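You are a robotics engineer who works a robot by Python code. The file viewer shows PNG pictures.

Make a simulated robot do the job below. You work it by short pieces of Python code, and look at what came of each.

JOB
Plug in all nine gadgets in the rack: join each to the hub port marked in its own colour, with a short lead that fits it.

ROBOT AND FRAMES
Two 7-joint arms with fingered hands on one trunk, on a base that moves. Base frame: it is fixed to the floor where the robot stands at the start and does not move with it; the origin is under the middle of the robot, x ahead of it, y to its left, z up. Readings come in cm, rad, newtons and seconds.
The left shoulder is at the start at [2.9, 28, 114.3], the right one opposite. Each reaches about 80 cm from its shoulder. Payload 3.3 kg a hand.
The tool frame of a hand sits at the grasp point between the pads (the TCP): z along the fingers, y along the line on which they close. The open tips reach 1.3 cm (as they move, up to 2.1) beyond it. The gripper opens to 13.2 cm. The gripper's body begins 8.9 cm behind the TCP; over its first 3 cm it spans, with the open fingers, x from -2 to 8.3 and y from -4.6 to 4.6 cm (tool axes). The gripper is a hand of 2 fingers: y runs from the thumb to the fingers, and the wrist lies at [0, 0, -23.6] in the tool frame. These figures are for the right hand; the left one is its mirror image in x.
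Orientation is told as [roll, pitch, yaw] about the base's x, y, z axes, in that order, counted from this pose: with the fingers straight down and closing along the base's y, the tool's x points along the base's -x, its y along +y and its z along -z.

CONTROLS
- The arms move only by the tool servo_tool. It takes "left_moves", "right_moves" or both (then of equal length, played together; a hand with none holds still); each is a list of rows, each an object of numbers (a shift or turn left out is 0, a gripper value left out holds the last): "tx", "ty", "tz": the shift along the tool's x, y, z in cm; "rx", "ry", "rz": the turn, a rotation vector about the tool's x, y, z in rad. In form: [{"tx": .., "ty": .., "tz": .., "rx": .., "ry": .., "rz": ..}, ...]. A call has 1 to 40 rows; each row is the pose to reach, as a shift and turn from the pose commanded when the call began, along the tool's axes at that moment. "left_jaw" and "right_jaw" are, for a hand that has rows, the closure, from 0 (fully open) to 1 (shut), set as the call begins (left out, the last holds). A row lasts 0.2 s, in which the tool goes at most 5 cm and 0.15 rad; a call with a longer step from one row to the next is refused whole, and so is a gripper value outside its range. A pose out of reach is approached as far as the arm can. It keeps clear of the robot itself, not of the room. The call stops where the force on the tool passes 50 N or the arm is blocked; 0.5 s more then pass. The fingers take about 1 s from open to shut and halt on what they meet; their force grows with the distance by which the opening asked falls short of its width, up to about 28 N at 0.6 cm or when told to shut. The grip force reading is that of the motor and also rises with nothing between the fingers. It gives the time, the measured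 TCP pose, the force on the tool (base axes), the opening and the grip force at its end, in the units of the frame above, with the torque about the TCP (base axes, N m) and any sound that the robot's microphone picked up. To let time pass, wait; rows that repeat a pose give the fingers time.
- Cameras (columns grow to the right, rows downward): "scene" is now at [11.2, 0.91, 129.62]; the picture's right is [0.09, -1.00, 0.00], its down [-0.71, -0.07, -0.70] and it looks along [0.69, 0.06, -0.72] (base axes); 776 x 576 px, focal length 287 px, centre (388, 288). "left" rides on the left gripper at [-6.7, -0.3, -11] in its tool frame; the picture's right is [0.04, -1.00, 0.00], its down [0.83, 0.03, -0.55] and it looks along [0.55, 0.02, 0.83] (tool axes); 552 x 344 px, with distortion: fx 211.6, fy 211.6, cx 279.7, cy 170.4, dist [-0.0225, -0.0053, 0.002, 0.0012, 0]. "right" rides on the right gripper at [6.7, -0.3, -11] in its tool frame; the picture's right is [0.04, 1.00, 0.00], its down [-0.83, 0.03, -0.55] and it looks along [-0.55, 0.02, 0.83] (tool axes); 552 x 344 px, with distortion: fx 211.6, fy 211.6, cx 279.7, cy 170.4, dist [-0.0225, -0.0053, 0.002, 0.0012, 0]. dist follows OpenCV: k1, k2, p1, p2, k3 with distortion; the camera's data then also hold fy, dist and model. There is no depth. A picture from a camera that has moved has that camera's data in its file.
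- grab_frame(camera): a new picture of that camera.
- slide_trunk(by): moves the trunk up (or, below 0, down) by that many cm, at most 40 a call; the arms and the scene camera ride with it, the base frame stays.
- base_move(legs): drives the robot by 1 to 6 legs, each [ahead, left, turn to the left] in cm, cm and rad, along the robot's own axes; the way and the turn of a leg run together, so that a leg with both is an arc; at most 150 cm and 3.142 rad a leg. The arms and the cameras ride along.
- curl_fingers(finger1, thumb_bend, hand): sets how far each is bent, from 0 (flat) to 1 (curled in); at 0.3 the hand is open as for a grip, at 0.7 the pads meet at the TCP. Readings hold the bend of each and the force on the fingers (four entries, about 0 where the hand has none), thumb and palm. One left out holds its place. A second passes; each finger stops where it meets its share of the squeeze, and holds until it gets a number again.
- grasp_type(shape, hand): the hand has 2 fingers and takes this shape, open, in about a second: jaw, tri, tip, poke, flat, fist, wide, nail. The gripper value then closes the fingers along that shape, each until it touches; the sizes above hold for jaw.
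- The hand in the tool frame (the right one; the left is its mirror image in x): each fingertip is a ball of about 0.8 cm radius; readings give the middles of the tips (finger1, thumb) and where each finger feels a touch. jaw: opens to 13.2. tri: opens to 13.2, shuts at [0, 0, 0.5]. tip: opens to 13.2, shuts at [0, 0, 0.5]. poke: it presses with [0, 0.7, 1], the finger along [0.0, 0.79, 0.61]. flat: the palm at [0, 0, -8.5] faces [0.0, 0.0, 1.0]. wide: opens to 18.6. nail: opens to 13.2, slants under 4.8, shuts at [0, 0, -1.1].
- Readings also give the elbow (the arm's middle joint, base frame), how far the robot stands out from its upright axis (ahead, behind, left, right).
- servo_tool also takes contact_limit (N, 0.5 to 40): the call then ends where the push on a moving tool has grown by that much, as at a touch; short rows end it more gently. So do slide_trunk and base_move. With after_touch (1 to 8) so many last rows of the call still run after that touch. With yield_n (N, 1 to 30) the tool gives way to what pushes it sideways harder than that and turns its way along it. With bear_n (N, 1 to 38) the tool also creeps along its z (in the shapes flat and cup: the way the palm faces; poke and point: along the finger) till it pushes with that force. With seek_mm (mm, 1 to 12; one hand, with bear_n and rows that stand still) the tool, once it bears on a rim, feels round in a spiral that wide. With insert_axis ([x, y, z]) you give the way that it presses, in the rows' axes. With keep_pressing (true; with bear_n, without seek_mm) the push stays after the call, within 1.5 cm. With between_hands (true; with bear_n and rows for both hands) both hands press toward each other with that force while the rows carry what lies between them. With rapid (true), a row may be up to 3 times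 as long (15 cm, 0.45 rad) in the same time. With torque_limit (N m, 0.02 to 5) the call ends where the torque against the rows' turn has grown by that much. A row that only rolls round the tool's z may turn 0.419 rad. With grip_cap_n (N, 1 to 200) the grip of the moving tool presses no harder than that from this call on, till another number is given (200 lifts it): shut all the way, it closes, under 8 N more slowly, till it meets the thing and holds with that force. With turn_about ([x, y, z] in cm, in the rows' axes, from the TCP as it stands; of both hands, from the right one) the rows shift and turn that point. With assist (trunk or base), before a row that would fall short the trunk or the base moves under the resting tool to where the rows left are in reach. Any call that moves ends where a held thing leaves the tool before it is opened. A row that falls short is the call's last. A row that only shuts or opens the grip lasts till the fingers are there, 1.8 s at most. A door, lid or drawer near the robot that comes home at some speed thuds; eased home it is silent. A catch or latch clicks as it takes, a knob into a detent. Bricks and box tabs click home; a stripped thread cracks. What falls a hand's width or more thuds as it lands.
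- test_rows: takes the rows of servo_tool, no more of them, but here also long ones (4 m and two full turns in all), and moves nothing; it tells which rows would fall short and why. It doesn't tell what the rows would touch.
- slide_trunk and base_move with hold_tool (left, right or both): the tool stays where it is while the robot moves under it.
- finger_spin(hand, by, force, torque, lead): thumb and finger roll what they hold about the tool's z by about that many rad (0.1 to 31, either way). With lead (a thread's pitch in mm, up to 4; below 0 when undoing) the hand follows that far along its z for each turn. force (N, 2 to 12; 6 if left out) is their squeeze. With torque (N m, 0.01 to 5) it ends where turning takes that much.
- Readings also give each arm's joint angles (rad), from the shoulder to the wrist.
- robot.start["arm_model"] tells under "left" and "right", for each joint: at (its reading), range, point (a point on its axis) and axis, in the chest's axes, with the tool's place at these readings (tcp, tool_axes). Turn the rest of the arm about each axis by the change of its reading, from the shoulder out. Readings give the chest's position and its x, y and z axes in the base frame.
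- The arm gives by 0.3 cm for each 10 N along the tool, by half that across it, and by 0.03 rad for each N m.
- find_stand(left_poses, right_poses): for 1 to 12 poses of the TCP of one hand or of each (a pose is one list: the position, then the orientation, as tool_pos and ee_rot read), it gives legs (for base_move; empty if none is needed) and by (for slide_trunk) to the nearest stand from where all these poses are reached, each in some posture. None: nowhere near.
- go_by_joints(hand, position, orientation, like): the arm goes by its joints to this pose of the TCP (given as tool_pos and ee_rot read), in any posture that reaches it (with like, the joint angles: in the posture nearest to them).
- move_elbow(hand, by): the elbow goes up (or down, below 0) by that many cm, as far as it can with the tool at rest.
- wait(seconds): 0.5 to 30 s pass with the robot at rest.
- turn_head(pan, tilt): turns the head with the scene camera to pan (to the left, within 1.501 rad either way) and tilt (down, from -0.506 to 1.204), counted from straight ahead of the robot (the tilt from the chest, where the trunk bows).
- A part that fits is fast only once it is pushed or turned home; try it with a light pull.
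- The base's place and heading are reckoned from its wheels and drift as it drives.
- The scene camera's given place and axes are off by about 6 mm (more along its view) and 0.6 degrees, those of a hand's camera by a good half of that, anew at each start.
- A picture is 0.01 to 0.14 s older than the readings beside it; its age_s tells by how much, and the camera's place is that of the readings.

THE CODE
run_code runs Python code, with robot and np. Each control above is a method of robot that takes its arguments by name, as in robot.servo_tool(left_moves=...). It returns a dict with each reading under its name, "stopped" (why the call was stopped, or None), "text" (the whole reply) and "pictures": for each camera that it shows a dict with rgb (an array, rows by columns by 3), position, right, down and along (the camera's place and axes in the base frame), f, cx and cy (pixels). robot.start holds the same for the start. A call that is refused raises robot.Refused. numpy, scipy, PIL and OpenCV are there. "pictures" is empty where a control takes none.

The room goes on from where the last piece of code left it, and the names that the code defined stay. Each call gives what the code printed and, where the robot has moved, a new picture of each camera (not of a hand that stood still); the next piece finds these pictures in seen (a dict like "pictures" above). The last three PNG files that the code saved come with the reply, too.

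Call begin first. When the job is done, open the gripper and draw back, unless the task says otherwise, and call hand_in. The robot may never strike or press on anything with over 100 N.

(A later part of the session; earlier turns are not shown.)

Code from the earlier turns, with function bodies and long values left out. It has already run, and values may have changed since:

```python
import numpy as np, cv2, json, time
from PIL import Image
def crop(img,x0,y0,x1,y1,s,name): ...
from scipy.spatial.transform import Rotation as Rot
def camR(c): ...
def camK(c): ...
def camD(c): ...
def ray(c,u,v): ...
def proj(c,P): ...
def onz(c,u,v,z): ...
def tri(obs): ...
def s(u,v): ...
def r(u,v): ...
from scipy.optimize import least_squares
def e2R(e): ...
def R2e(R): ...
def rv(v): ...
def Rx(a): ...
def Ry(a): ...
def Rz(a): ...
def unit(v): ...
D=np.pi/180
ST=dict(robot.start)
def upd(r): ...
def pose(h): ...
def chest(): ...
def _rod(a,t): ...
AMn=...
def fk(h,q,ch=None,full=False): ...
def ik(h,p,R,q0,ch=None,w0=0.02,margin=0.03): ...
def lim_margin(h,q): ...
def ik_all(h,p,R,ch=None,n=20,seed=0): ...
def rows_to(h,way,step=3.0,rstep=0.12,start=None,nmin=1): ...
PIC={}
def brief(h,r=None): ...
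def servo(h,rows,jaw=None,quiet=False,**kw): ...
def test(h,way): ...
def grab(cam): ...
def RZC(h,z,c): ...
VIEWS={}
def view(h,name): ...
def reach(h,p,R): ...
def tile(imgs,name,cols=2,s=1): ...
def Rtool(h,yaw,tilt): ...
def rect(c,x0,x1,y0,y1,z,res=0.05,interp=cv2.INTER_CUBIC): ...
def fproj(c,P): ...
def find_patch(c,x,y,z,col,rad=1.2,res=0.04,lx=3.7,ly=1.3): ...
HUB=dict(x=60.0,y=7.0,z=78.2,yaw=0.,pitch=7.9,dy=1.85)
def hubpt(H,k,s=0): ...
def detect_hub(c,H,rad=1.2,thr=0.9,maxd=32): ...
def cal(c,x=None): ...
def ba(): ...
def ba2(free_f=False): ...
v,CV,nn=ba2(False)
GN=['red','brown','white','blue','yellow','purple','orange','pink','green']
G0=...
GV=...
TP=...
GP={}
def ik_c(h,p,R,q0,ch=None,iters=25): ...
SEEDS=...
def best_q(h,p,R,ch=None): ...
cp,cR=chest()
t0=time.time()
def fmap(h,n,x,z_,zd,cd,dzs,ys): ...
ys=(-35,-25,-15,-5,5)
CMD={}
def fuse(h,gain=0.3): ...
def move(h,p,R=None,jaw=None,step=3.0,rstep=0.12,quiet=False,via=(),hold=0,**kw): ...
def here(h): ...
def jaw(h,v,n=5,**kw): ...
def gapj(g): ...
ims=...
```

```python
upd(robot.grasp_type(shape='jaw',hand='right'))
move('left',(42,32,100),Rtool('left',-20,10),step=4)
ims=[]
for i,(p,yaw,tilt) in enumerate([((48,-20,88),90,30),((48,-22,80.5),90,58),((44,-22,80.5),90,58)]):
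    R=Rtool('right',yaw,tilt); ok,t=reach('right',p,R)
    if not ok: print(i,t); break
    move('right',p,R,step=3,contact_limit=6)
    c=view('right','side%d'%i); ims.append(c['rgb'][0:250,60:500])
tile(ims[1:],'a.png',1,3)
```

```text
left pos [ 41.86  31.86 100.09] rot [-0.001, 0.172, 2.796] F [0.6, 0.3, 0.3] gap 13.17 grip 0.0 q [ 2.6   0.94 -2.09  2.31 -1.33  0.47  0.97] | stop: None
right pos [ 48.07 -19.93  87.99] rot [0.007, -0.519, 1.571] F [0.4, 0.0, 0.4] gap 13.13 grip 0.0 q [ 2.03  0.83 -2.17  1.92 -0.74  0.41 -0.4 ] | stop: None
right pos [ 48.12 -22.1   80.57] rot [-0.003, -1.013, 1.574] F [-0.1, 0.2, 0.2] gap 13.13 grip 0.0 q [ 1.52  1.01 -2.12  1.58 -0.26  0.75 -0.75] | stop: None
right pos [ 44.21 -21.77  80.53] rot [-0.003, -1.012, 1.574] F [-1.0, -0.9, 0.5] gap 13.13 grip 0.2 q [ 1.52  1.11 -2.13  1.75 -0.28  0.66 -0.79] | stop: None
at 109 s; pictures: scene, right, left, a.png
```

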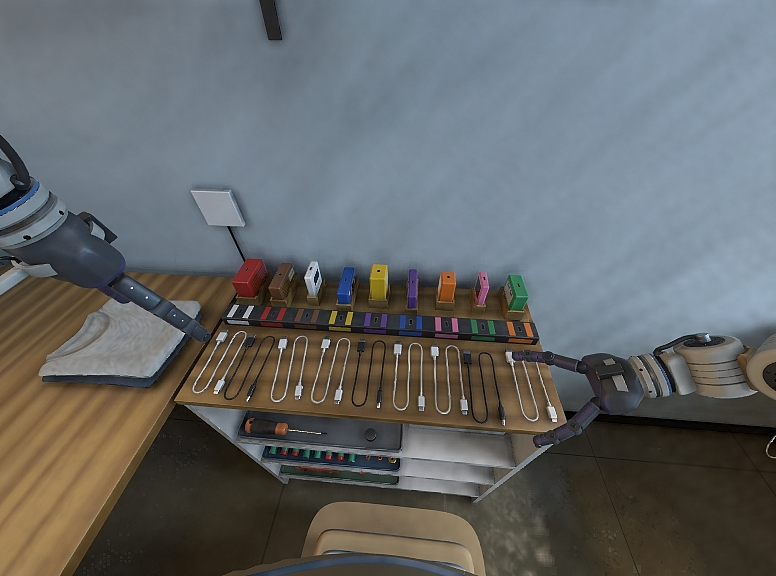

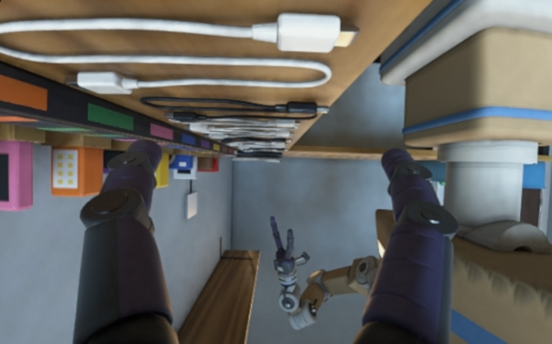

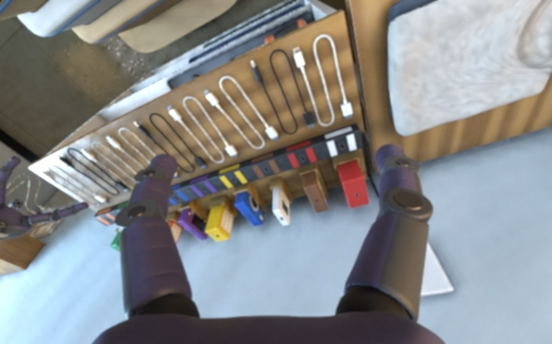

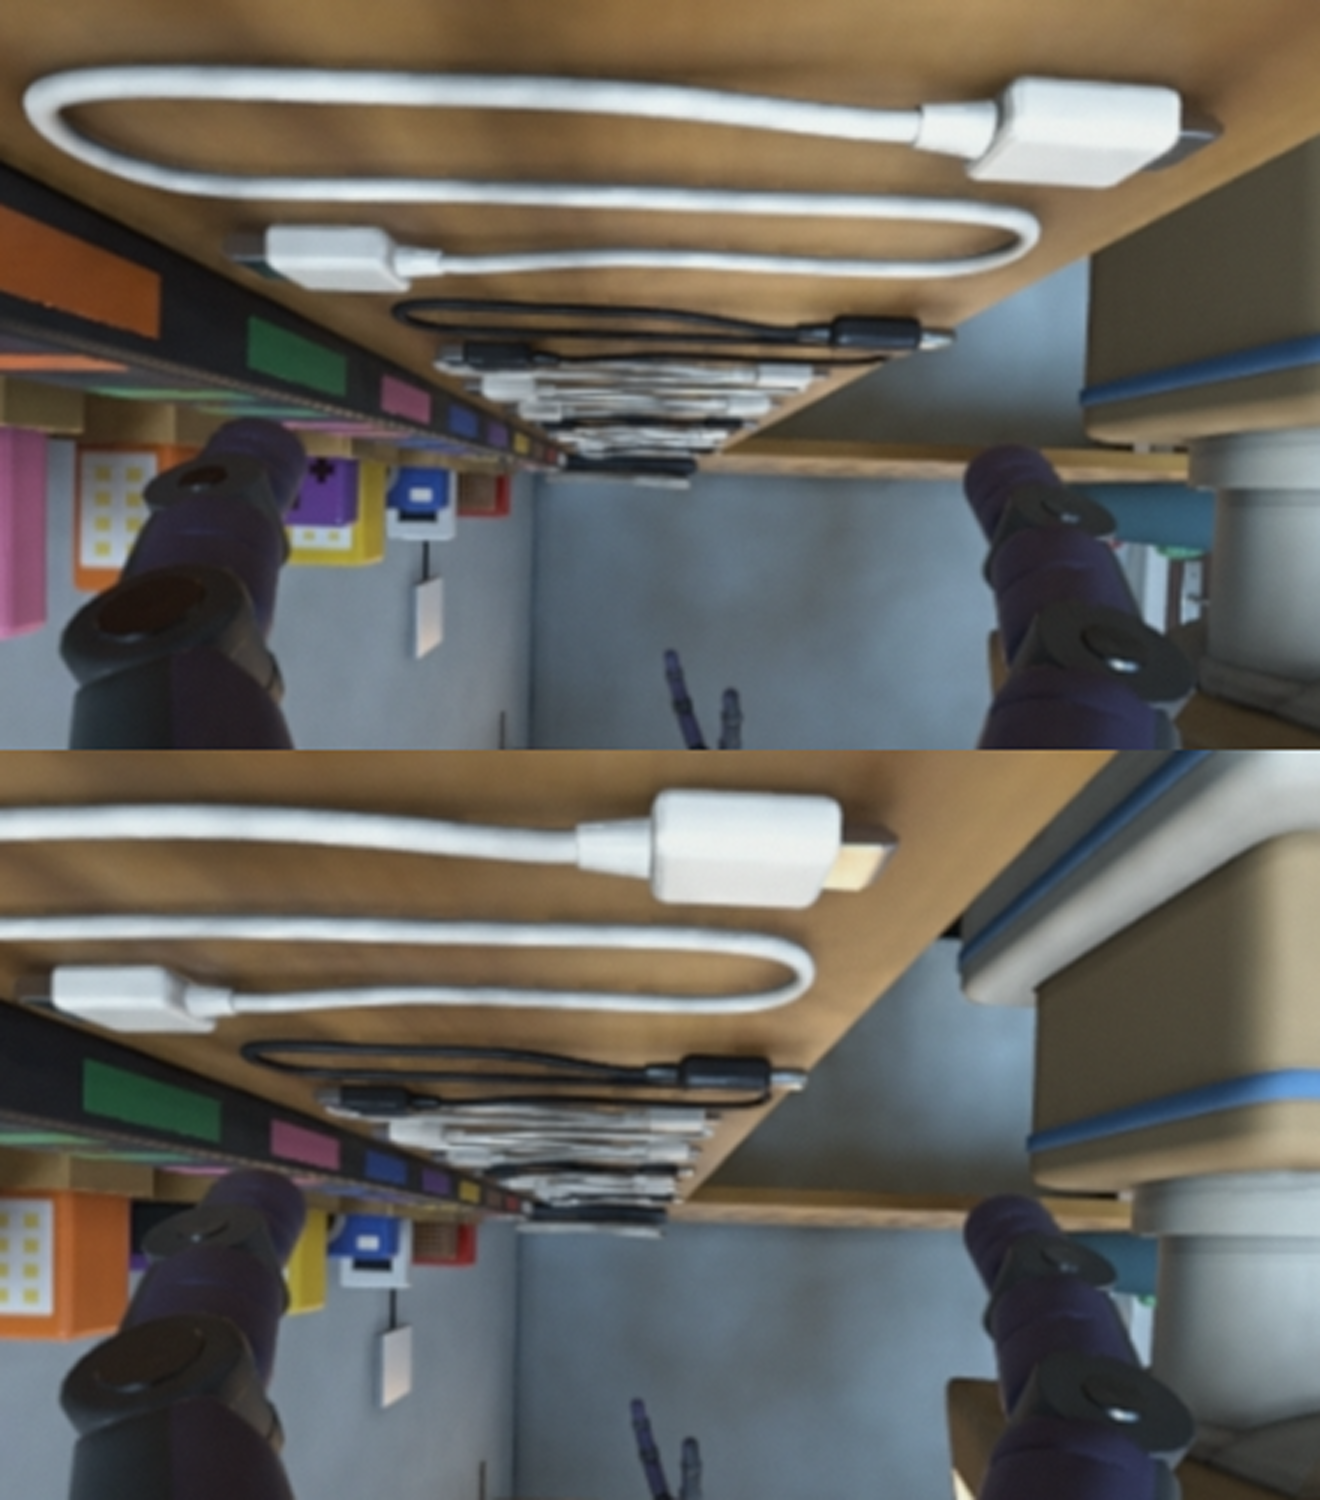

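```python
move('right',(46,-20,90),Rtool('right',90,30),step=3)
move('right',(46,-10,90),Rtool('right',0,10),step=4)
def grid(im,x0,x1,y0,y1,res,stp=1,col=(0,255,255)):
    im=np.ascontiguousarray(im.copy())
    for x in np.arange(np.ceil(x0/stp)*stp,x1+1e-6,stp):
        for y in np.arange(np.ceil(y0/stp)*stp,y1+1e-6,stp):
            cv2.circle(im,(int(round((y1-y)/res)),int(round((x1-x)/res))),1,col,-1)
    st2=stp if stp/res>=30 else 2*stp
    for x in np.arange(np.ceil(x0/st2)*st2,x1+1e-6,st2): cv2.putText(im,'%g'%x,(2,int((x1-x)/res)+4),0,0.42,col,1)
    for y in np.arange(np.ceil(y0/st2)*st2,y1+1e-6,st2): cv2.putText(im,'%g'%y,(int((y1-y)/res)-8,12),0,0.42,col,1)
    return im
def top(c,x0,x1,y0,y1,z,res=0.03,stp=1): return grid(rect(c,x0,x1,y0,y1,z,res),x0,x1,y0,y1,res,stp)
ims=[top(CV[n],39,57,y-11,y+11,77.3,0.03) for n,y in(('l9',32),('l11',14),('lead2',1),('lead1',-11))]
tile(ims,'a.png',2)
c1,c2=cal(VIEWS['side2']),CV['lead0']
print(tri([(c1,60+655/3,(795-750)/3),(cal(VIEWS['side1']),60+1015/3,82/3)]))
print(tri([(CV['lead0'],100+350/4,120/4),(CV['l11'],*fproj(CV['l11'],[39.6,-29,76.5])[0])])) 
print(tri([(CV['lead0'],100+700/4,245/4),(c1,60+808/3,(970-750)/3),(cal(VIEWS['side1']),60+1030/3,230/3)]))
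```

```text
right pos [ 46.03 -20.04  89.8 ] rot [0.001, -0.521, 1.562] F [-0.8, 0.2, 0.2] gap 13.13 grip 0.2 q [ 1.99  0.92 -2.02  2.02 -0.85  0.36 -0.37] | stop: None
right pos [45.94 -9.95 89.95] rot [0.003, -0.169, 0.0] F [-0.5, -0.4, -0.3] gap 13.13 grip 0.0 q [ 2.05  0.14 -1.86  1.96 -1.24  0.15  1.8 ] | stop: None
(array([ 43.988, -27.564,  76.245]), [0.07, 0.07])
(array([ 31.336, -14.283,  87.443]), [12.98, 12.98])
(array([ 41.35 , -23.28 ,  76.029]), [0.12, 0.12, 0.19])
at 114 s; pictures: scene, right, a.png
```

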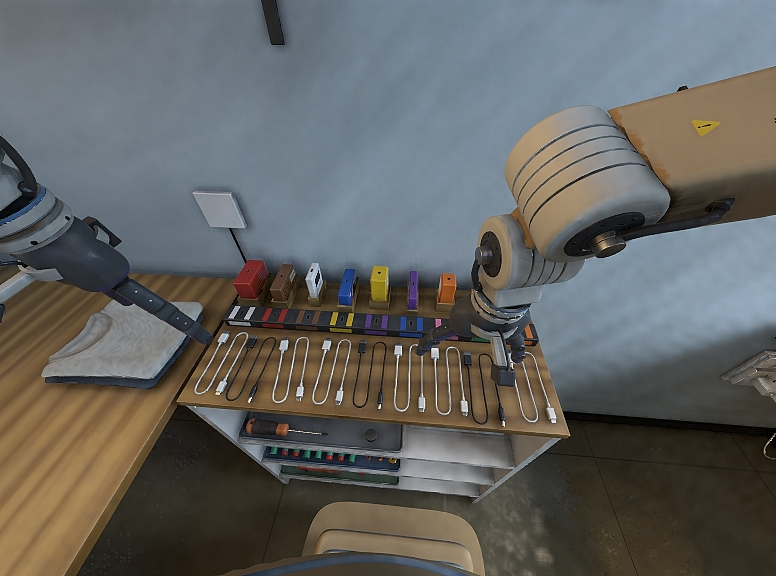

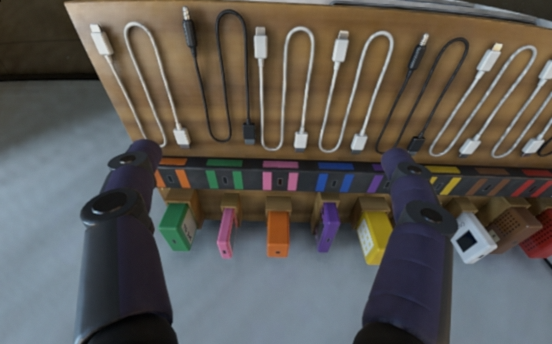

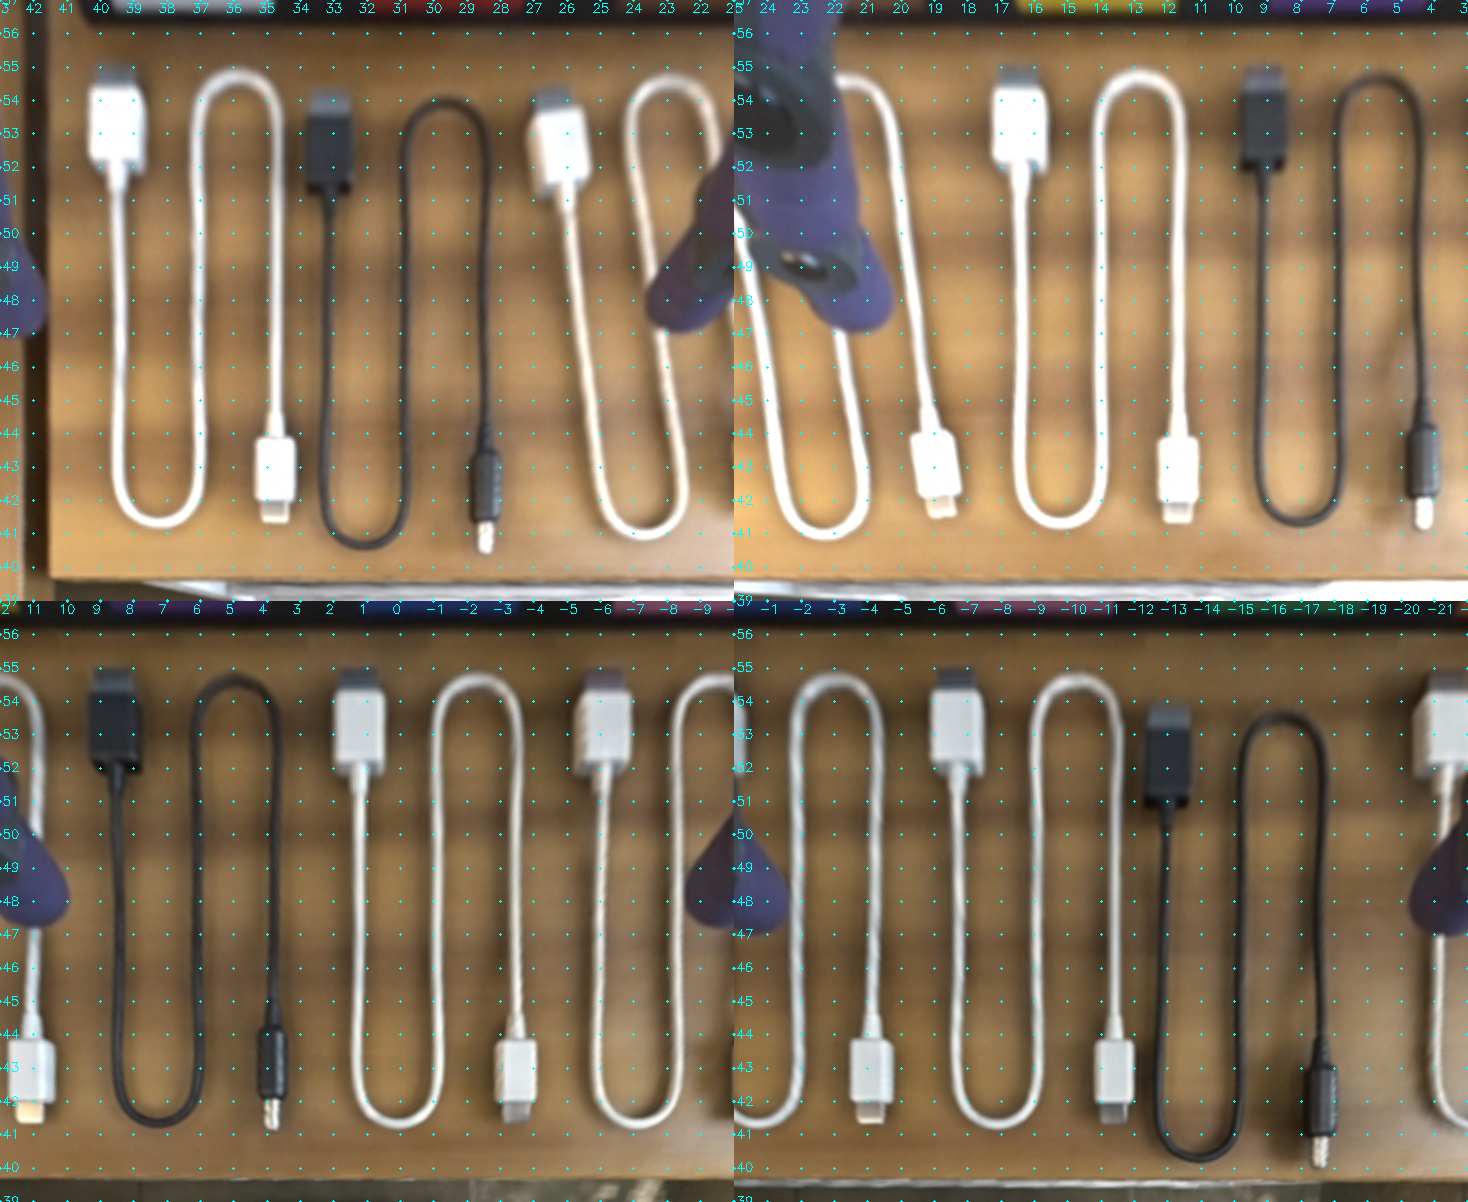

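```python
R=Rtool('right',90,0)
move('right',(47,-20,82),R,jaw=gapj(0.4),step=3,hold=4)
c=view('right','t0')
move('right',(47,-20,78.5),R,step=1,contact_limit=3)
r_=move('right',(47,-20,76.3),R,step=0.15,contact_limit=3)
print(r_['text'][:200])
r_=upd(robot.wait(seconds=1)); brief('right'); print(ST['right_fingertips'],ST['right_finger forces'])
c=view('right','t1'); print(c['position']-c['tool'][1]@np.array([6.7,-0.3,-11.08]))
move('right',(47,-20,84),R,step=2)
```

```text
right pos [ 47.04 -19.89  82.02] rot [0.001, 0.0, 1.569] F [-0.2, -0.8, 0.3] gap 2.08 grip 0.0 q [ 1.96  0.35 -2.2   1.87 -1.    0.17 -0.1 ] | stop: None
right pos [ 46.82 -19.87  78.31] rot [-0.001, -0.002, 1.569] F [0.3, 0.2, 0.6] gap 0.42 grip 0.1 q [ 1.87  0.33 -2.23  1.84 -0.96  0.09 -0.12] | stop: None
right pos [ 46.94 -20.03  77.55] rot [0.001, 0.0, 1.569] F [0.3, -0.1, 0.1] gap 0.43 grip 0.0 q [ 1.85  0.33 -2.24  1.81 -0.95  0.08 -0.14] | stop: stopped in row 10 (right hand): the force on the tool changed by as much as was asked; the commanded pose now lies on the row's line, as far along as the tool got
clock: 123.6
left_tool_pos: [42.0, 31.73, 100.13]
left_ee_rot: [-0.001, 0.172, 2.794]
left_wrist_force: [0.0, 0.2, 0.6]
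left_moment: [-0.02, 0.0, -0.01]
left_finger_gap: 13.17
left_gripper_force: 0.0

right pos [ 46.94 -20.04  77.55] rot [0.001, 0.0, 1.569] F [0.1, 0.1, 1.7] gap 0.43 grip 0.0 q [ 1.85  0.33 -2.24  1.81 -0.95  0.08 -0.14] | stop: None
[[-0.04, 0.99, 0.55], [-0.05, -1.07, 0.5]] [0.5, 0.0, 0.1, 0.0, 0.3, 0.0]
[ 46.961 -20.069  77.56 ]
right pos [ 46.88 -20.15  83.84] rot [-0.001, -0.002, 1.569] F [0.0, -0.5, 0.5] gap 0.43 grip 0.1 q [ 2.    0.38 -2.16  1.9  -1.04  0.2  -0.1 ] | stop: None
at 126 s; pictures: scene, right
```

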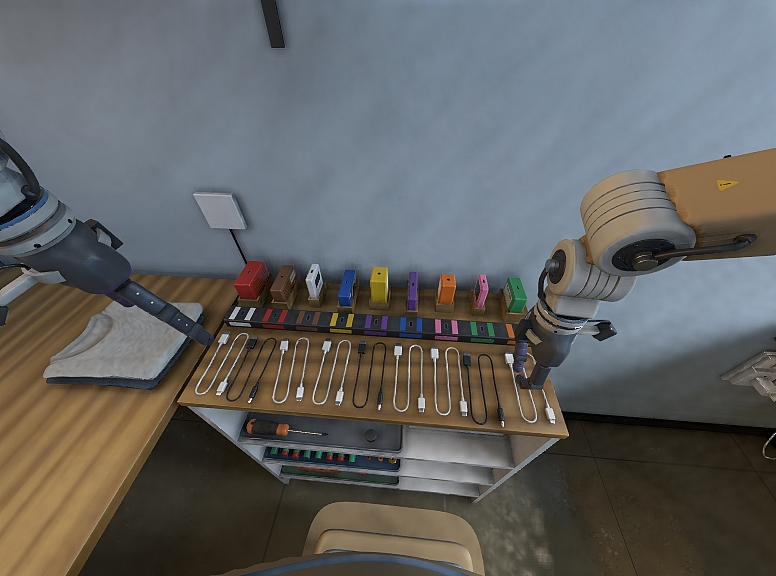

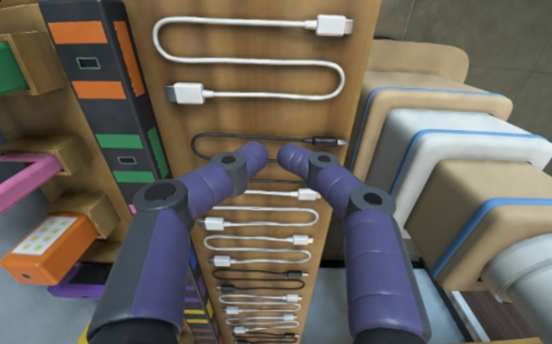

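```python
def loc(c,verbose=False):
    """calibrated view; position averaged with the tool reading and refined on the hub patches"""
    d=cal(c)
    if 'tool' in c:
        p,R=c['tool']; off=np.array([6.7 if c['hand']=='right' else -6.7,-0.3,-11.08])
        d['position']=d['position']+0.5*(p+R@off-c['position'])
    ob=detect_hub(d,HUB,rad=0.7,thr=0.95,maxd=26)
    if len(ob)>=2:
        P=np.array([hubpt(HUB,k,s_) for k,s_,*_ in ob]); uv=np.array([a[2] for a in ob]); p0=d['position'].copy(); R0_=camR(d)
        def mk(v):
            e=dict(d); e['position']=p0+v[:3]; e['right'],e['down'],e['along']=(rv(v[3:])@R0_).T; return e
        s_=least_squares(lambda v:np.r_[(fproj(mk(v),P)-uv).ravel()/0.25,v[:3]/LOCSIG,v[3:]/0.0015],np.zeros(6),loss='soft_l1',f_scale=2)
        d=mk(s_.x); d['shift']=s_.x[:3]
        if verbose: print('loc',len(ob),s_.x)
    return d
LOCSIG=0.08
# plug frame: origin at the centre of the body's front face, x toward the tip, y width, z thickness
PD={'A':dict(L=2.2,W=1.6,T=0.8,l=1.0,w=1.2,t=0.45),'C':dict(L=2.0,W=1.2,T=0.75,l=0.7,w=0.83,t=0.25),'B':dict(L=2.3,W=0.9,T=0.9,l=0.95,w=0.55,t=0.55)}
def box_edges(x0,x1,w,t):
    V=np.array([[x,y,z] for x in(x0,x1) for y in(-w/2,w/2) for z in(-t/2,t/2)])
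    return [(V[i],V[j]) for i in range(8) for j in range(i+1,8) if bin(i^j).count('1')==1]
def cyl_edges(x0,x1,d0,d1,n=12):
    a=np.linspace(0,2*np.pi,n+1); E=[]
    for x,d in((x0,d0),(x1,d1)):
        Pn=np.stack([np.full(n+1,x),d/2*np.cos(a),d/2*np.sin(a)],1); E+=[(Pn[i],Pn[i+1]) for i in range(n)]
    return E
def plug_edges(kind):
    d=PD[kind]
    if kind=='B': E=cyl_edges(-d['L'],0,d['W'],d['W'])+cyl_edges(0,d['l'],d['w'],d['w'])
    else: E=box_edges(-d['L'],0,d['W'],d['T'])+box_edges(0,d['l'],d['w'],d['t'])
    return E+cyl_edges(-d['L']-0.8,-d['L'],0.42,0.58,8)
def overlay(c,items,center=None,half=40,s=8,pts=(),flip=False,draw=True):
    """items: (kind,p,R); returns an enlarged crop with the wire models"""
    uv=fproj(c,items[0][1] if center is None else center)[0]
    if not np.all(np.isfinite(uv)): return np.zeros((2*half*s,2*half*s,3),np.uint8)
    M=np.array([[s,0,half*s-uv[0]*s],[0,s,half*s-uv[1]*s]],float)
    im=cv2.warpAffine(c['rgb'],M,(2*half*s,2*half*s),flags=cv2.INTER_CUBIC)
    f=lambda P:tuple(int(x) for x in np.clip(np.nan_to_num((fproj(c,P)[0]*s+M[:,2])*16),-1e6,1e6))
    if draw:
        for kind,p,R in items:
            for a,b in plug_edges(kind): cv2.line(im,f(p+R@a),f(p+R@b),(255,0,0),1,cv2.LINE_AA,4)
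    for P in pts: cv2.circle(im,f(np.array(P,float)),40,(0,255,0),-1,cv2.LINE_AA,4)
    return im[::-1,::-1] if flip else im
for n in('t0','t1','side1','side2'): CV[n]=loc(VIEWS[n],True)
ZT=76.05
a9=('A',np.array([54.8,-22.05,ZT+0.4]),np.eye(3)); c9=('C',np.array([42.0,-26.95,ZT+0.38]),Rz(np.pi))
tile([overlay(CV[n],[it],center=it[1]-it[2][:,0]*0.8,half=45,s=4) for it in(a9,c9) for n in('t0','t1','side1','side2')],'a.png',4)
```

```text
loc 3 [-0.085  0.016 -0.061 -0.     0.001  0.001]
loc 2 [-0.078  0.013 -0.116 -0.     0.001  0.   ]
at 126 s; pictures: a.png
```

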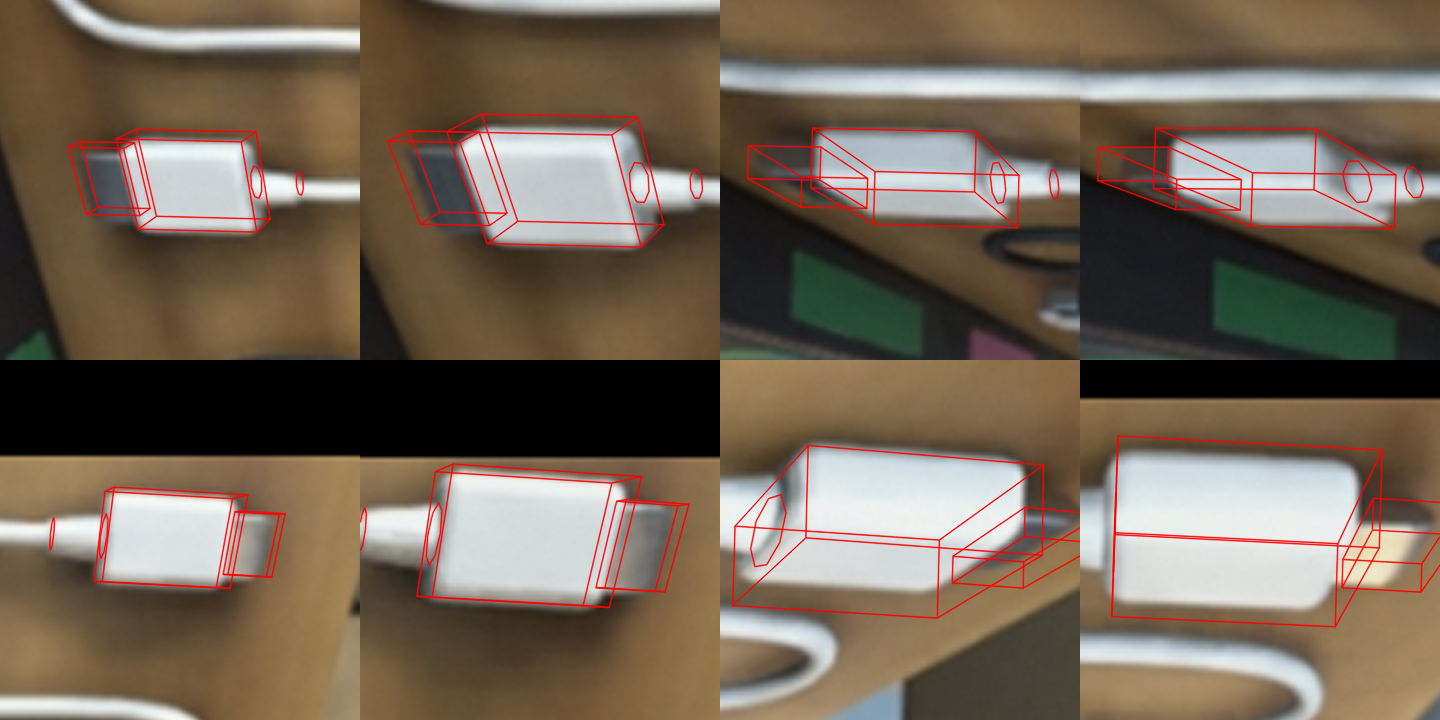

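```python
PD['A'].update(L=2.1,W=1.55,T=0.75,l=0.9); PD['C'].update(L=1.85,W=1.15,T=0.62,l=0.65)
def tcp_for(G,R,zb=0.5): return np.array(G,float)-zb*R[:,2]
R=Rtool('right',0,42)
pl=('A',np.array([54.65,1.25,ZT+0.38]),np.eye(3))
G=pl[1]+[-1.15,0,0.45]
print(test('right',[((50,-5,86),R),(tcp_for(G+[0,0,3],R),R),(tcp_for(G,R),R)])['text'])
move('right',tcp_for(G+[0,0,2.5],R),R,jaw=gapj(2.3),via=[((50,-8,86),Rtool('right',0,25))],step=3)
c=loc(view('right','p'),True)
Image.fromarray(overlay(c,[pl],half=70,s=6,flip=True)).save('a.png')
```

```text
right hand would fall short: row 6, 7 (row 6: the arm would meet the robot's body; short by 7.6 cm and 0.0 rad; another posture of the arm reaches the last pose; with assist the robot looks for a place from which the rows are in reach)
right fingertips at the last pose, as now bent (base frame): [[53.6, 2.4, 76.9], [53.6, 0.3, 76.9]]
right pos [52.88  0.05 80.78] rot [0.002, -0.689, 0.004] F [-0.5, -0.5, 0.7] gap 2.23 grip 0.0 q [ 1.62 -0.3  -1.98  1.56 -1.38 -0.65  1.92] | stop: None
SHORT: ["right hand out of reach, approached as far as the arm can: row 18 (row 18: the arm would meet the robot's body; short by 1.8 cm and 0.052 rad)"]
loc 3 [-0.016 -0.014  0.002 -0.     0.    -0.   ]
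at 132 s; pictures: scene, right, a.png
```

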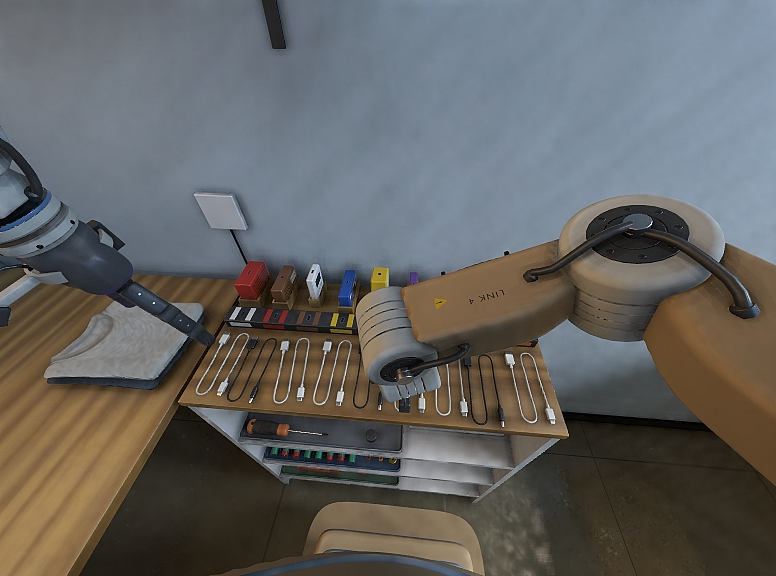

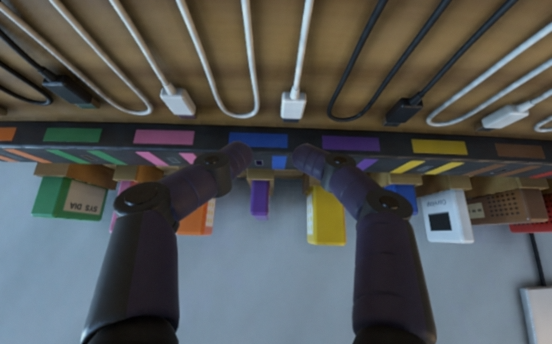

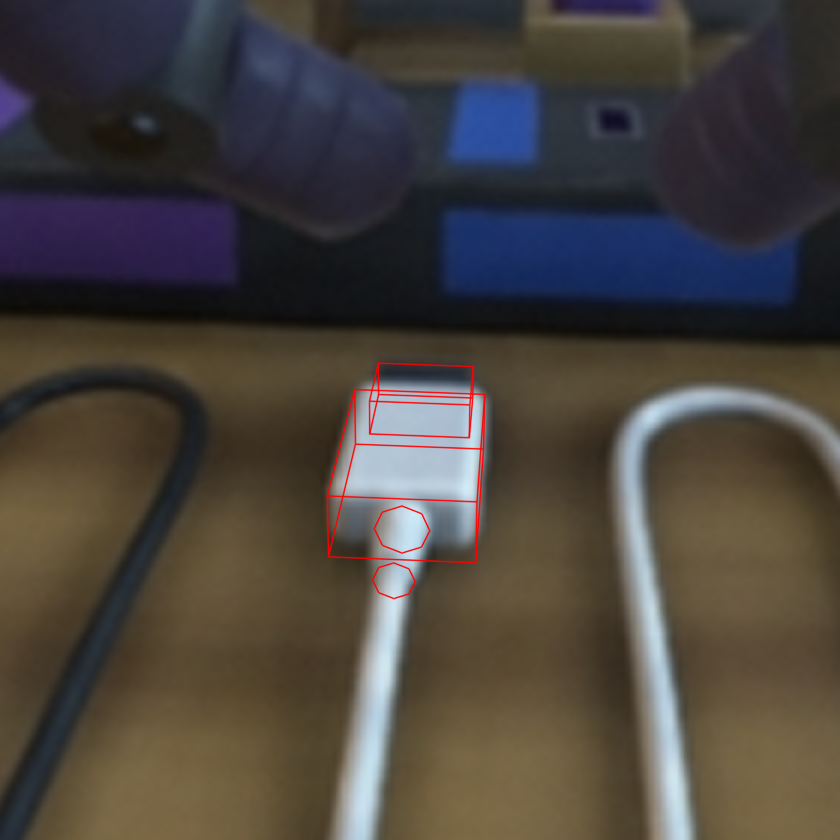

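```python
move('right',(50,-10,88),Rtool('right',0,25),step=3)
for h in AMn: AMn[h]['rng'][1,0]=-0.28
cp,cR=chest()
ys=(-35,-28,-21,-14,-7,0,7)
print(ys)
th=42*D
fmap('right','pickA',53.5,77.3,(np.sin(th),0,-np.cos(th)),(0,0,-1),(-10,0,8),ys)
fmap('right','hubR',59.5,81,(0,np.cos(th),-np.sin(th)),(0,0,1),(-10,0,8),ys)
fmap('right','gadR',67.5,87,(0,np.cos(th),-np.sin(th)),(0,0,1),(-18,-10,0),ys)
th=38*D
fmap('right','pickS',43,77.3,(-np.sin(th),0,-np.cos(th)),(0,0,-1),(-10,-5,0,5,10),ys)
```

```text
right pos [ 49.98 -10.15  88.08] rot [0.002, -0.439, 0.003] F [0.3, -0.6, 0.3] gap 2.23 grip 0.1 q [ 2.03  0.07 -1.98  2.03 -1.21 -0.2   1.93] | stop: None
(-35, -28, -21, -14, -7, 0, 7)
pickA -10 ['0.23', '0.19', '0.24', '0.28', '0.15', '0.16', '0.03']
pickA 0 ['0.43', '0.41', '0.42', '0.51', '0.44', '0.31', '0.07']
pickA 8 ['0.67', '0.64', '0.67', '0.73', '0.53', '0.29', ' -- ']
hubR -10 ['0.19', '0.48', '0.60', '0.59', '0.54', '0.49', '0.32']
hubR 0 ['0.19', '0.46', '0.69', '0.70', '0.64', '0.46', '0.24']
hubR 8 [' -- ', ' -- ', '0.50', '0.61', '0.48', '0.30', ' -- ']
gadR -18 [' -- ', ' -- ', ' -- ', '0.18', '0.11', ' -- ', ' -- ']
gadR -10 [' -- ', ' -- ', '0.17', '0.31', '0.24', ' -- ', ' -- ']
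gadR 0 [' -- ', ' -- ', ' -- ', ' -- ', ' -- ', ' -- ', ' -- ']
pickS -10 [' -- ', ' -- ', '0.03', ' -- ', ' -- ', ' -- ', ' -- ']
pickS -5 [' -- ', ' -- ', '0.04', ' -- ', ' -- ', ' -- ', ' -- ']
pickS 0 [' -- ', ' -- ', ' -- ', ' -- ', ' -- ', ' -- ', ' -- ']
pickS 5 [' -- ', ' -- ', ' -- ', '0.06', ' -- ', ' -- ', ' -- ']
pickS 10 ['0.16', '0.13', '0.16', '0.07', ' -- ', ' -- ', ' -- ']
at 134 s; pictures: scene, right
```

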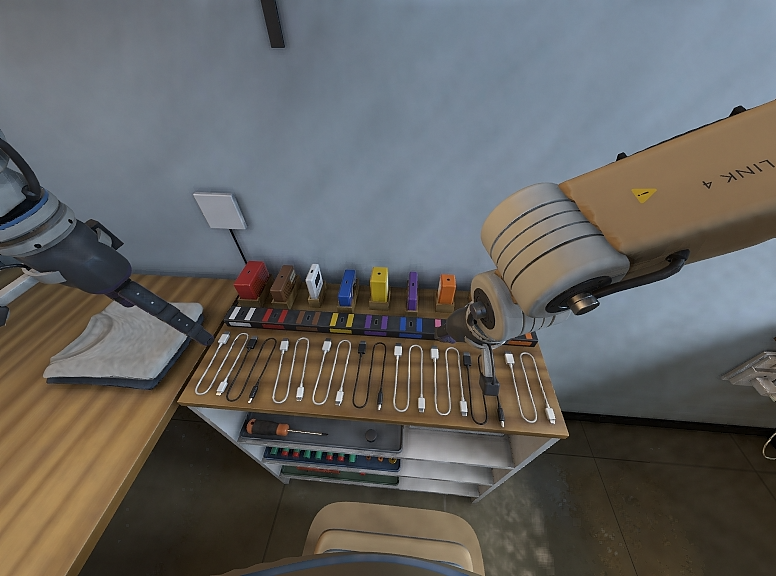

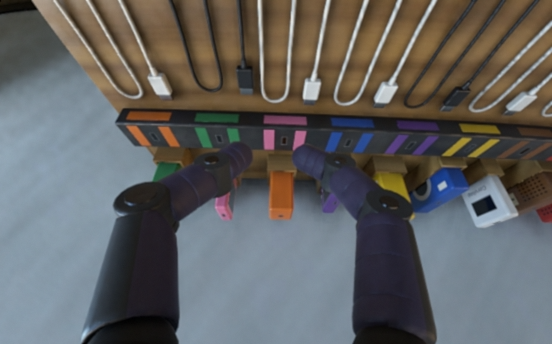

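```python
def support(hd):
    c_,s_=abs(np.cos(hd)),abs(np.sin(hd)); return max(17*(c_+s_)+8,28*max(c_,s_)+5*min(c_,s_))
def chest_at(bx,by,hd,z):
    R=Rz(hd); return (np.array([bx,by,0])+R@np.array([1.45,0,z]),R@Ry(-0.0456))
def fmap2(h,n,x,z_,zd,cd,hd,zs,ys):
    bx=39.5-2-support(hd*D)
    for z in zs:
        o=[]
        for y in ys:
            q=best_q(h,(x,y,z_),RZC(h,zd,cd),chest_at(bx,0,hd*D,z)); o.append('%.2f'%lim_margin(h,q).min() if q is not None else ' -- ')
        print(n,'hd',hd,'z',z,o)
ys=(-28,-21,-14,-7,0,7,14); print(ys)
for hd in(25,45):
    th=42*D
    fmap2('right','pickA',53.5,77.3,(np.sin(th),0,-np.cos(th)),(0,0,-1),hd,(114,122),ys)
    fmap2('right','hubR ',59.5,81,(0,np.cos(th),-np.sin(th)),(0,0,1),hd,(114,122),ys)
    fmap2('right','gadR ',67.5,87,(0,np.cos(th),-np.sin(th)),(0,0,1),hd,(114,122),ys)
    fmap2('right','pickS',43,77.3,(-np.sin(th),0,-np.cos(th)),(0,0,-1),hd,(114,122,130),ys)
```

```text
(-28, -21, -14, -7, 0, 7, 14)
pickA hd 25 z 114 ['0.10', '0.10', '0.17', '0.24', '0.18', '0.19', '0.26']
pickA hd 25 z 122 ['0.39', '0.39', '0.44', '0.44', '0.40', '0.41', '0.25']
hubR  hd 25 z 114 ['0.63', '0.71', '0.67', '0.58', '0.53', '0.51', '0.53']
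hubR  hd 25 z 122 ['0.85', '0.84', '0.80', '0.75', '0.71', '0.70', '0.70']
gadR  hd 25 z 114 ['0.39', '0.58', '0.62', '0.60', '0.54', '0.53', '0.55']
gadR  hd 25 z 122 ['0.51', '0.75', '0.73', '0.71', '0.67', '0.66', '0.55']
pickS hd 25 z 114 ['0.17', '0.24', '0.31', '0.33', '0.30', '0.08', ' -- ']
pickS hd 25 z 122 ['0.26', '0.30', '0.32', '0.31', '0.12', '0.07', ' -- ']
pickS hd 25 z 130 ['0.22', '0.24', '0.15', '0.24', ' -- ', ' -- ', ' -- ']
pickA hd 45 z 114 ['0.05', ' -- ', ' -- ', '0.06', '0.06', '0.04', '0.11']
pickA hd 45 z 122 ['0.20', '0.27', '0.27', '0.34', '0.28', '0.25', '0.28']
hubR  hd 45 z 114 ['0.53', '0.60', '0.52', '0.43', '0.34', '0.43', '0.41']
hubR  hd 45 z 122 ['0.29', '0.33', '0.44', '0.56', '0.70', '0.64', '0.63']
gadR  hd 45 z 114 ['0.77', '0.73', '0.59', '0.46', '0.48', '0.43', '0.41']
gadR  hd 45 z 122 ['0.05', '0.51', '0.56', '0.70', '0.63', '0.58', '0.59']
pickS hd 45 z 114 ['0.43', '0.16', '0.27', '0.37', '0.44', '0.47', '0.42']
pickS hd 45 z 122 ['0.34', '0.38', '0.42', '0.46', '0.49', '0.48', '0.30']
pickS hd 45 z 130 ['0.55', '0.53', '0.53', '0.53', '0.49', '0.29', ' -- ']
at 134 s; pictures: none, as the robot has not moved
```

```python
WO=dict(t=np.zeros(3),R=np.eye(3))   # readings -> world
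def pose(h): return WO['R']@np.array(ST[h+'_tool_pos'],float)+WO['t'],WO['R']@e2R(ST[h+'_ee_rot'])
def chest():
    A=np.array(ST['chest axes'],float).T; U,_,Vt=np.linalg.svd(A); return WO['R']@np.array(ST['chest position'],float)+WO['t'],WO['R']@U@Vt
def xf_cam(c,R,t):
    c=dict(c); c['position']=R@np.array(c['position'])+t
    for k in('right','down','along'): c[k]=R@np.array(c[k])
    if 'tool' in c: c['tool']=(R@c['tool'][0]+t,R@c['tool'][1])
    return c
def grab(cam):
    r=robot.grab_frame(camera=cam); c=xf_cam(r['pictures'][cam],WO['R'],WO['t']); c['hand']=cam; PIC[cam]=c; return c
def brief(h,r=None):
    p,R=pose(h); print(h,'pos',p.round(2),'rot',R2e(R).round(3),'F',ST[h+'_wrist_force'],'gap',ST[h+'_finger_gap'],'grip',ST[h+'_gripper_force'],'q',np.round(ST[h+'_joint angles'],2),'| stop:',ST['stopped'])
def basepose():
    x,y,a=ST['robot x, y, heading']; p=WO['R']@np.array([x,y,0])+WO['t']; return p[0],p[1],a+np.arctan2(WO['R'][1,0],WO['R'][0,0])
def drive(x,y,hd=None,**kw):
    bx,by,a=basepose(); legs=[]
    d=Rz(-a)@np.array([x-bx,y-by,0])
    if np.linalg.norm(d)>0.3: legs.append([float(d[0]),float(d[1]),0])
    if hd is not None and abs(hd*D-a)>0.01: legs.append([0,0,float(hd*D-a)])
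    if not legs: return
    r=upd(robot.base_move(legs=legs,contact_limit=10,**kw)); CMD.clear(); print('base',np.round(basepose(),3),r['stopped']); return r
def trunk(z,**kw):
    r=upd(robot.slide_trunk(by=float(z-chest()[0][2]),**kw)); CMD.clear(); print('chest',chest()[0],r['stopped']); return r
def reloc(cs,rad=2.0):
    """fit the odometry drift from views of the hub"""
    for it in range(3):
        data=[]
        for c in cs:
            d=cal(c); p,R=c['tool']; d['position']=d['position']+0.5*(p+R@np.array([6.7 if c['hand']=='right' else -6.7,-0.3,-11.08])-c['position'])
            ob=detect_hub(d,HUB,rad=rad if it==0 else 0.7,thr=0.92,maxd=40)
            if ob: data.append((d,np.array([hubpt(HUB,k,s_) for k,s_,*_ in ob]),np.array([a[2] for a in ob])))
        c0=np.array([59.5,np.mean([d['position'][1] for d,_,_ in data]),78.6])
        def T(v): R=rv([v[4],v[5],v[3]]); return R,c0-R@c0+v[:3]
        def res(v):
            R,t=T(v); return np.concatenate([(fproj(xf_cam(d,R,t),P)-uv).ravel()/0.4 for d,P,uv in data]+[[v[2]/0.03],v[4:6]/0.0005])
        s_=least_squares(res,np.zeros(6),loss='soft_l1',f_scale=2); R,t=T(s_.x)
        WO['R'],WO['t']=R@WO['R'],R@WO['t']+t; cs=[xf_cam(c,R,t) for c in cs]
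        if it!=1: print('reloc',[len(P) for _,P,_ in data],s_.x,'rms',round(float(np.sqrt(np.mean(s_.fun**2))*0.4),2))
    CMD.clear(); return cs
trunk(122)
drive(5.8,2,30)
upd(robot.turn_head(pan=-30*D,tilt=0.9))
brief('right');brief('left')
```

```text
chest [ 10.12   0.09 122.16] None
base [5.67  2.18  0.521] None
right pos [46.03 13.52 95.49] rot [-0.004 -0.437  0.521] F [-0.8, -0.5, -0.2] gap 2.23 grip 0.0 q [ 1.81  0.13 -1.76  1.98 -1.46 -0.28  1.86] | stop: None
left pos [ 18.31  45.78 107.32] rot [-0.001  0.17  -2.969] F [0.6, 0.0, -0.8] gap 13.17 grip 0.0 q [ 2.41  0.97 -1.88  2.29 -1.46  0.44  0.95] | stop: None
at 142 s; pictures: scene, right, left
```

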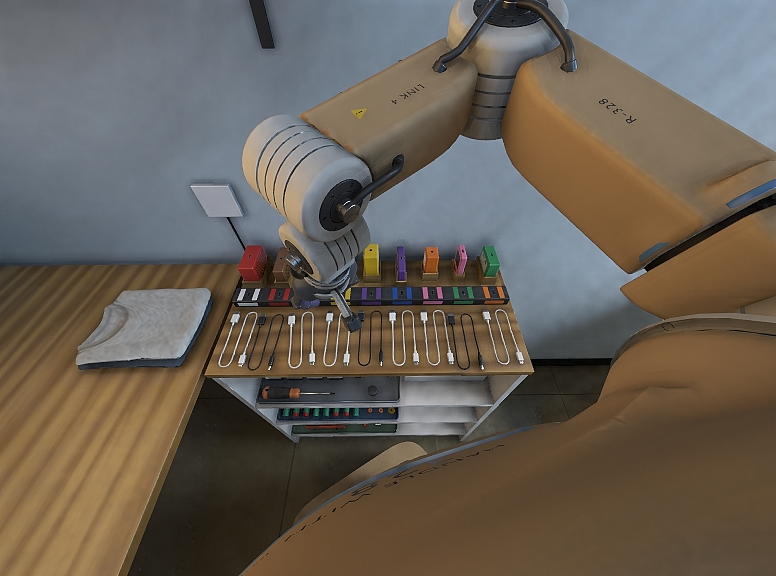

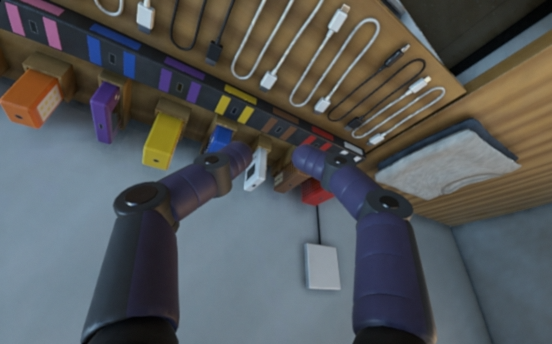

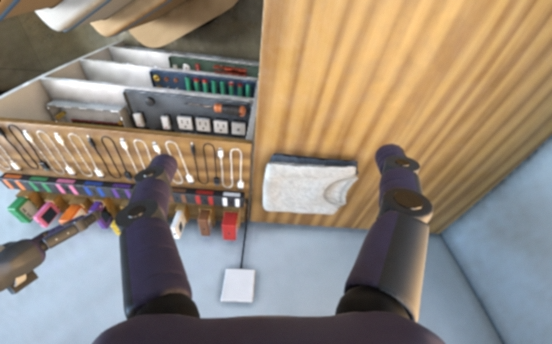

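```python
class Short(Exception): pass
def move(h,p,R=None,jaw=None,step=3.0,rstep=0.12,quiet=False,via=(),hold=0,check=True,**kw):
    here(h)
    way=[(np.array(a,float),b) for a,b in list(via)+[(p,R)]]
    rows=rows_to(h,way,step,rstep,start=CMD[h]); assert len(rows)+hold<=40,len(rows)
    if check:
        t=robot.test_rows(**{h+'_moves':rows})['text']
        if not t.startswith('every row'): raise Short(t)
    Rl=CMD[h][1]
    for a,b in way: Rl=Rl if b is None else b
    r=servo(h,rows+[rows[-1]]*hold,jaw,quiet,**kw)
    if r['stopped'] or 'bear_n' in kw or 'yield_n' in kw: CMD.pop(h)
    else: CMD[h]=(way[-1][0],Rl)
    fuse(h)
    if 'short' in r['text']: print('SHORT:',[l for l in r['text'].split('\n') if 'short' in l])
    return r
cs=[]
for p,yaw,tilt in [((57,8,90),20,10),((58,-4,88),0,15),((58,-15,88),0,15)]:
    move('right',p,Rtool('right',yaw,tilt),step=4,quiet=True); cs.append(view('right','x'))
reloc(cs); print(basepose())
R=Rtool('right',0,42)
move('right',tcp_for(G+[0,0,2.5],R),R,jaw=gapj(2.3),via=[((52,-4,86),Rtool('right',0,35))],step=3)
c=loc(view('right','p'),True)
Image.fromarray(overlay(c,[pl],half=70,s=6,flip=True)).save('a.png')
```

```text
reloc [13, 13, 10] [ 0.03  -0.075 -0.003 -0.001  0.    -0.   ] rms 0.36
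reloc [13, 13, 10] [ 0. -0. -0.  0.  0. -0.] rms 0.36
(np.float64(5.709673496766425), np.float64(2.178329614308133), np.float64(0.5196426981172194))
right pos [53.04  1.53 79.61] rot [-0.007 -0.727  0.003] F [-0.1, 0.7, -0.2] gap 2.23 grip 0.1 q [ 1.52 -0.09 -2.48  1.79 -1.33 -0.71  2.63] | stop: None
loc 2 [-0.032  0.013  0.017  0.    -0.    -0.   ]
at 150 s; pictures: scene, right, a.png
```

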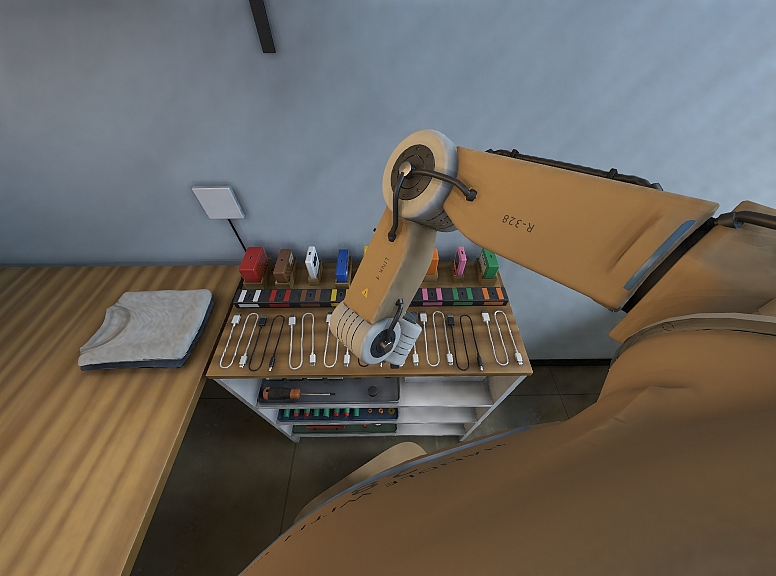

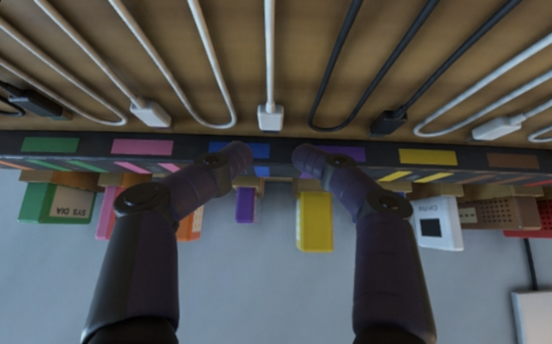

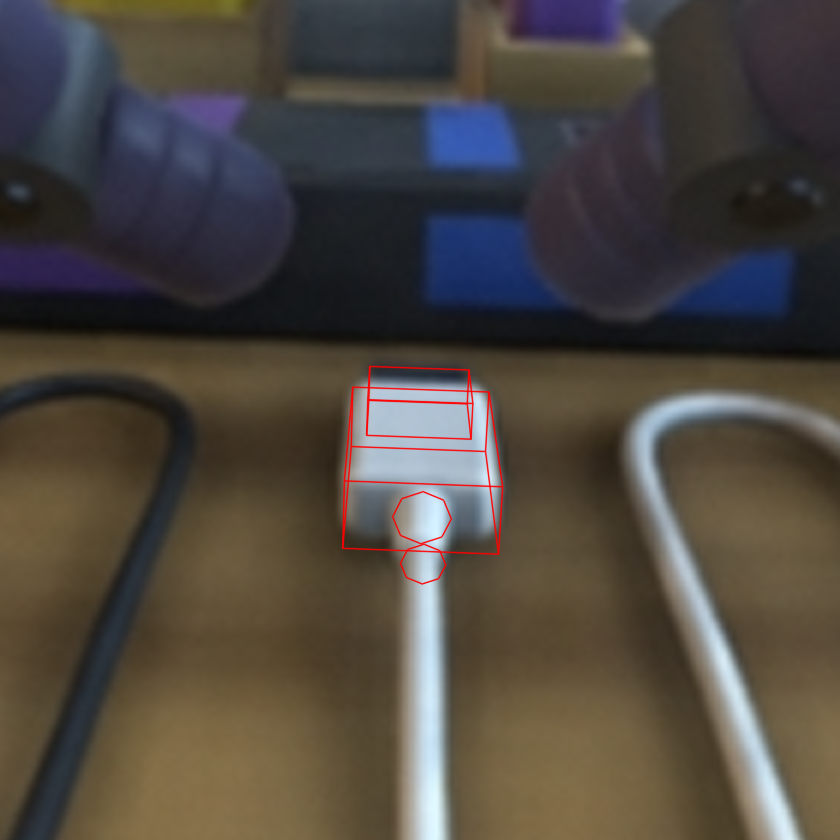

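```python
ZT=76.1; pl=('A',np.array([54.65,1.27,ZT+0.38]),np.eye(3))
G=np.array([53.5,1.27,ZT+0.8])
move('right',tcp_for(G+[0,0,0.7],R),R,step=0.6,contact_limit=3)
move('right',tcp_for(G+[0,0,-0.5],R),R,step=0.1,contact_limit=3)
c=view('right','p'); brief('right'); print('ball z',(pose('right')[0]+0.5*R[:,2]),ST['right_finger forces'])
i1=overlay(loc(c),[pl],half=50,s=6,flip=True)
jaw('right',1.0,n=5,grip_cap_n=10)
c=view('right','p'); brief('right'); print(ST['right_fingertips'],ST['right_finger forces'])
tile([i1,overlay(loc(c),[pl],half=50,s=6,flip=True)],'a.png',2)
```

```text
right pos [53.3   1.29 77.94] rot [-0.003 -0.726  0.004] F [-0.8, 0.9, 0.0] gap 2.23 grip 0.0 q [ 1.47 -0.07 -2.48  1.74 -1.3  -0.74  2.57] | stop: None
right pos [53.3   1.41 77.39] rot [-0.009 -0.736  0.006] F [0.0, 0.1, 2.5] gap 2.37 grip 0.0 q [ 1.43 -0.06 -2.47  1.7  -1.31 -0.77  2.55] | stop: stopped in row 8 (right hand): the force on the tool changed by as much as was asked; the commanded pose now lies on the row's line, as far along as the tool got
right pos [53.29  1.42 77.4 ] rot [-0.007 -0.736  0.007] F [0.0, -0.6, 1.2] gap 2.37 grip 0.0 q [ 1.43 -0.06 -2.47  1.7  -1.31 -0.77  2.55] | stop: None
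ball z [53.623  1.424 77.025] [0.2, 0.1, 0.0, 0.0, 1.4, 0.0]
right pos [53.34  1.46 77.44] rot [-0.007 -0.736  0.006] F [1.5, -0.1, 2.7] gap 1.1 grip 10.2 q [ 1.43 -0.06 -2.47  1.7  -1.31 -0.77  2.55] | stop: None
right pos [53.45  1.39 77.48] rot [-0.007 -0.736  0.006] F [1.7, 0.2, 2.5] gap 1.11 grip 9.5 q [ 1.43 -0.06 -2.47  1.7  -1.31 -0.77  2.55] | stop: None
[[0.05, 1.3, 0.36], [-0.04, -1.33, 0.46]] [6.9, 0.0, 0.1, 0.0, 7.7, 0.0]
at 156 s; pictures: scene, right, a.png
```

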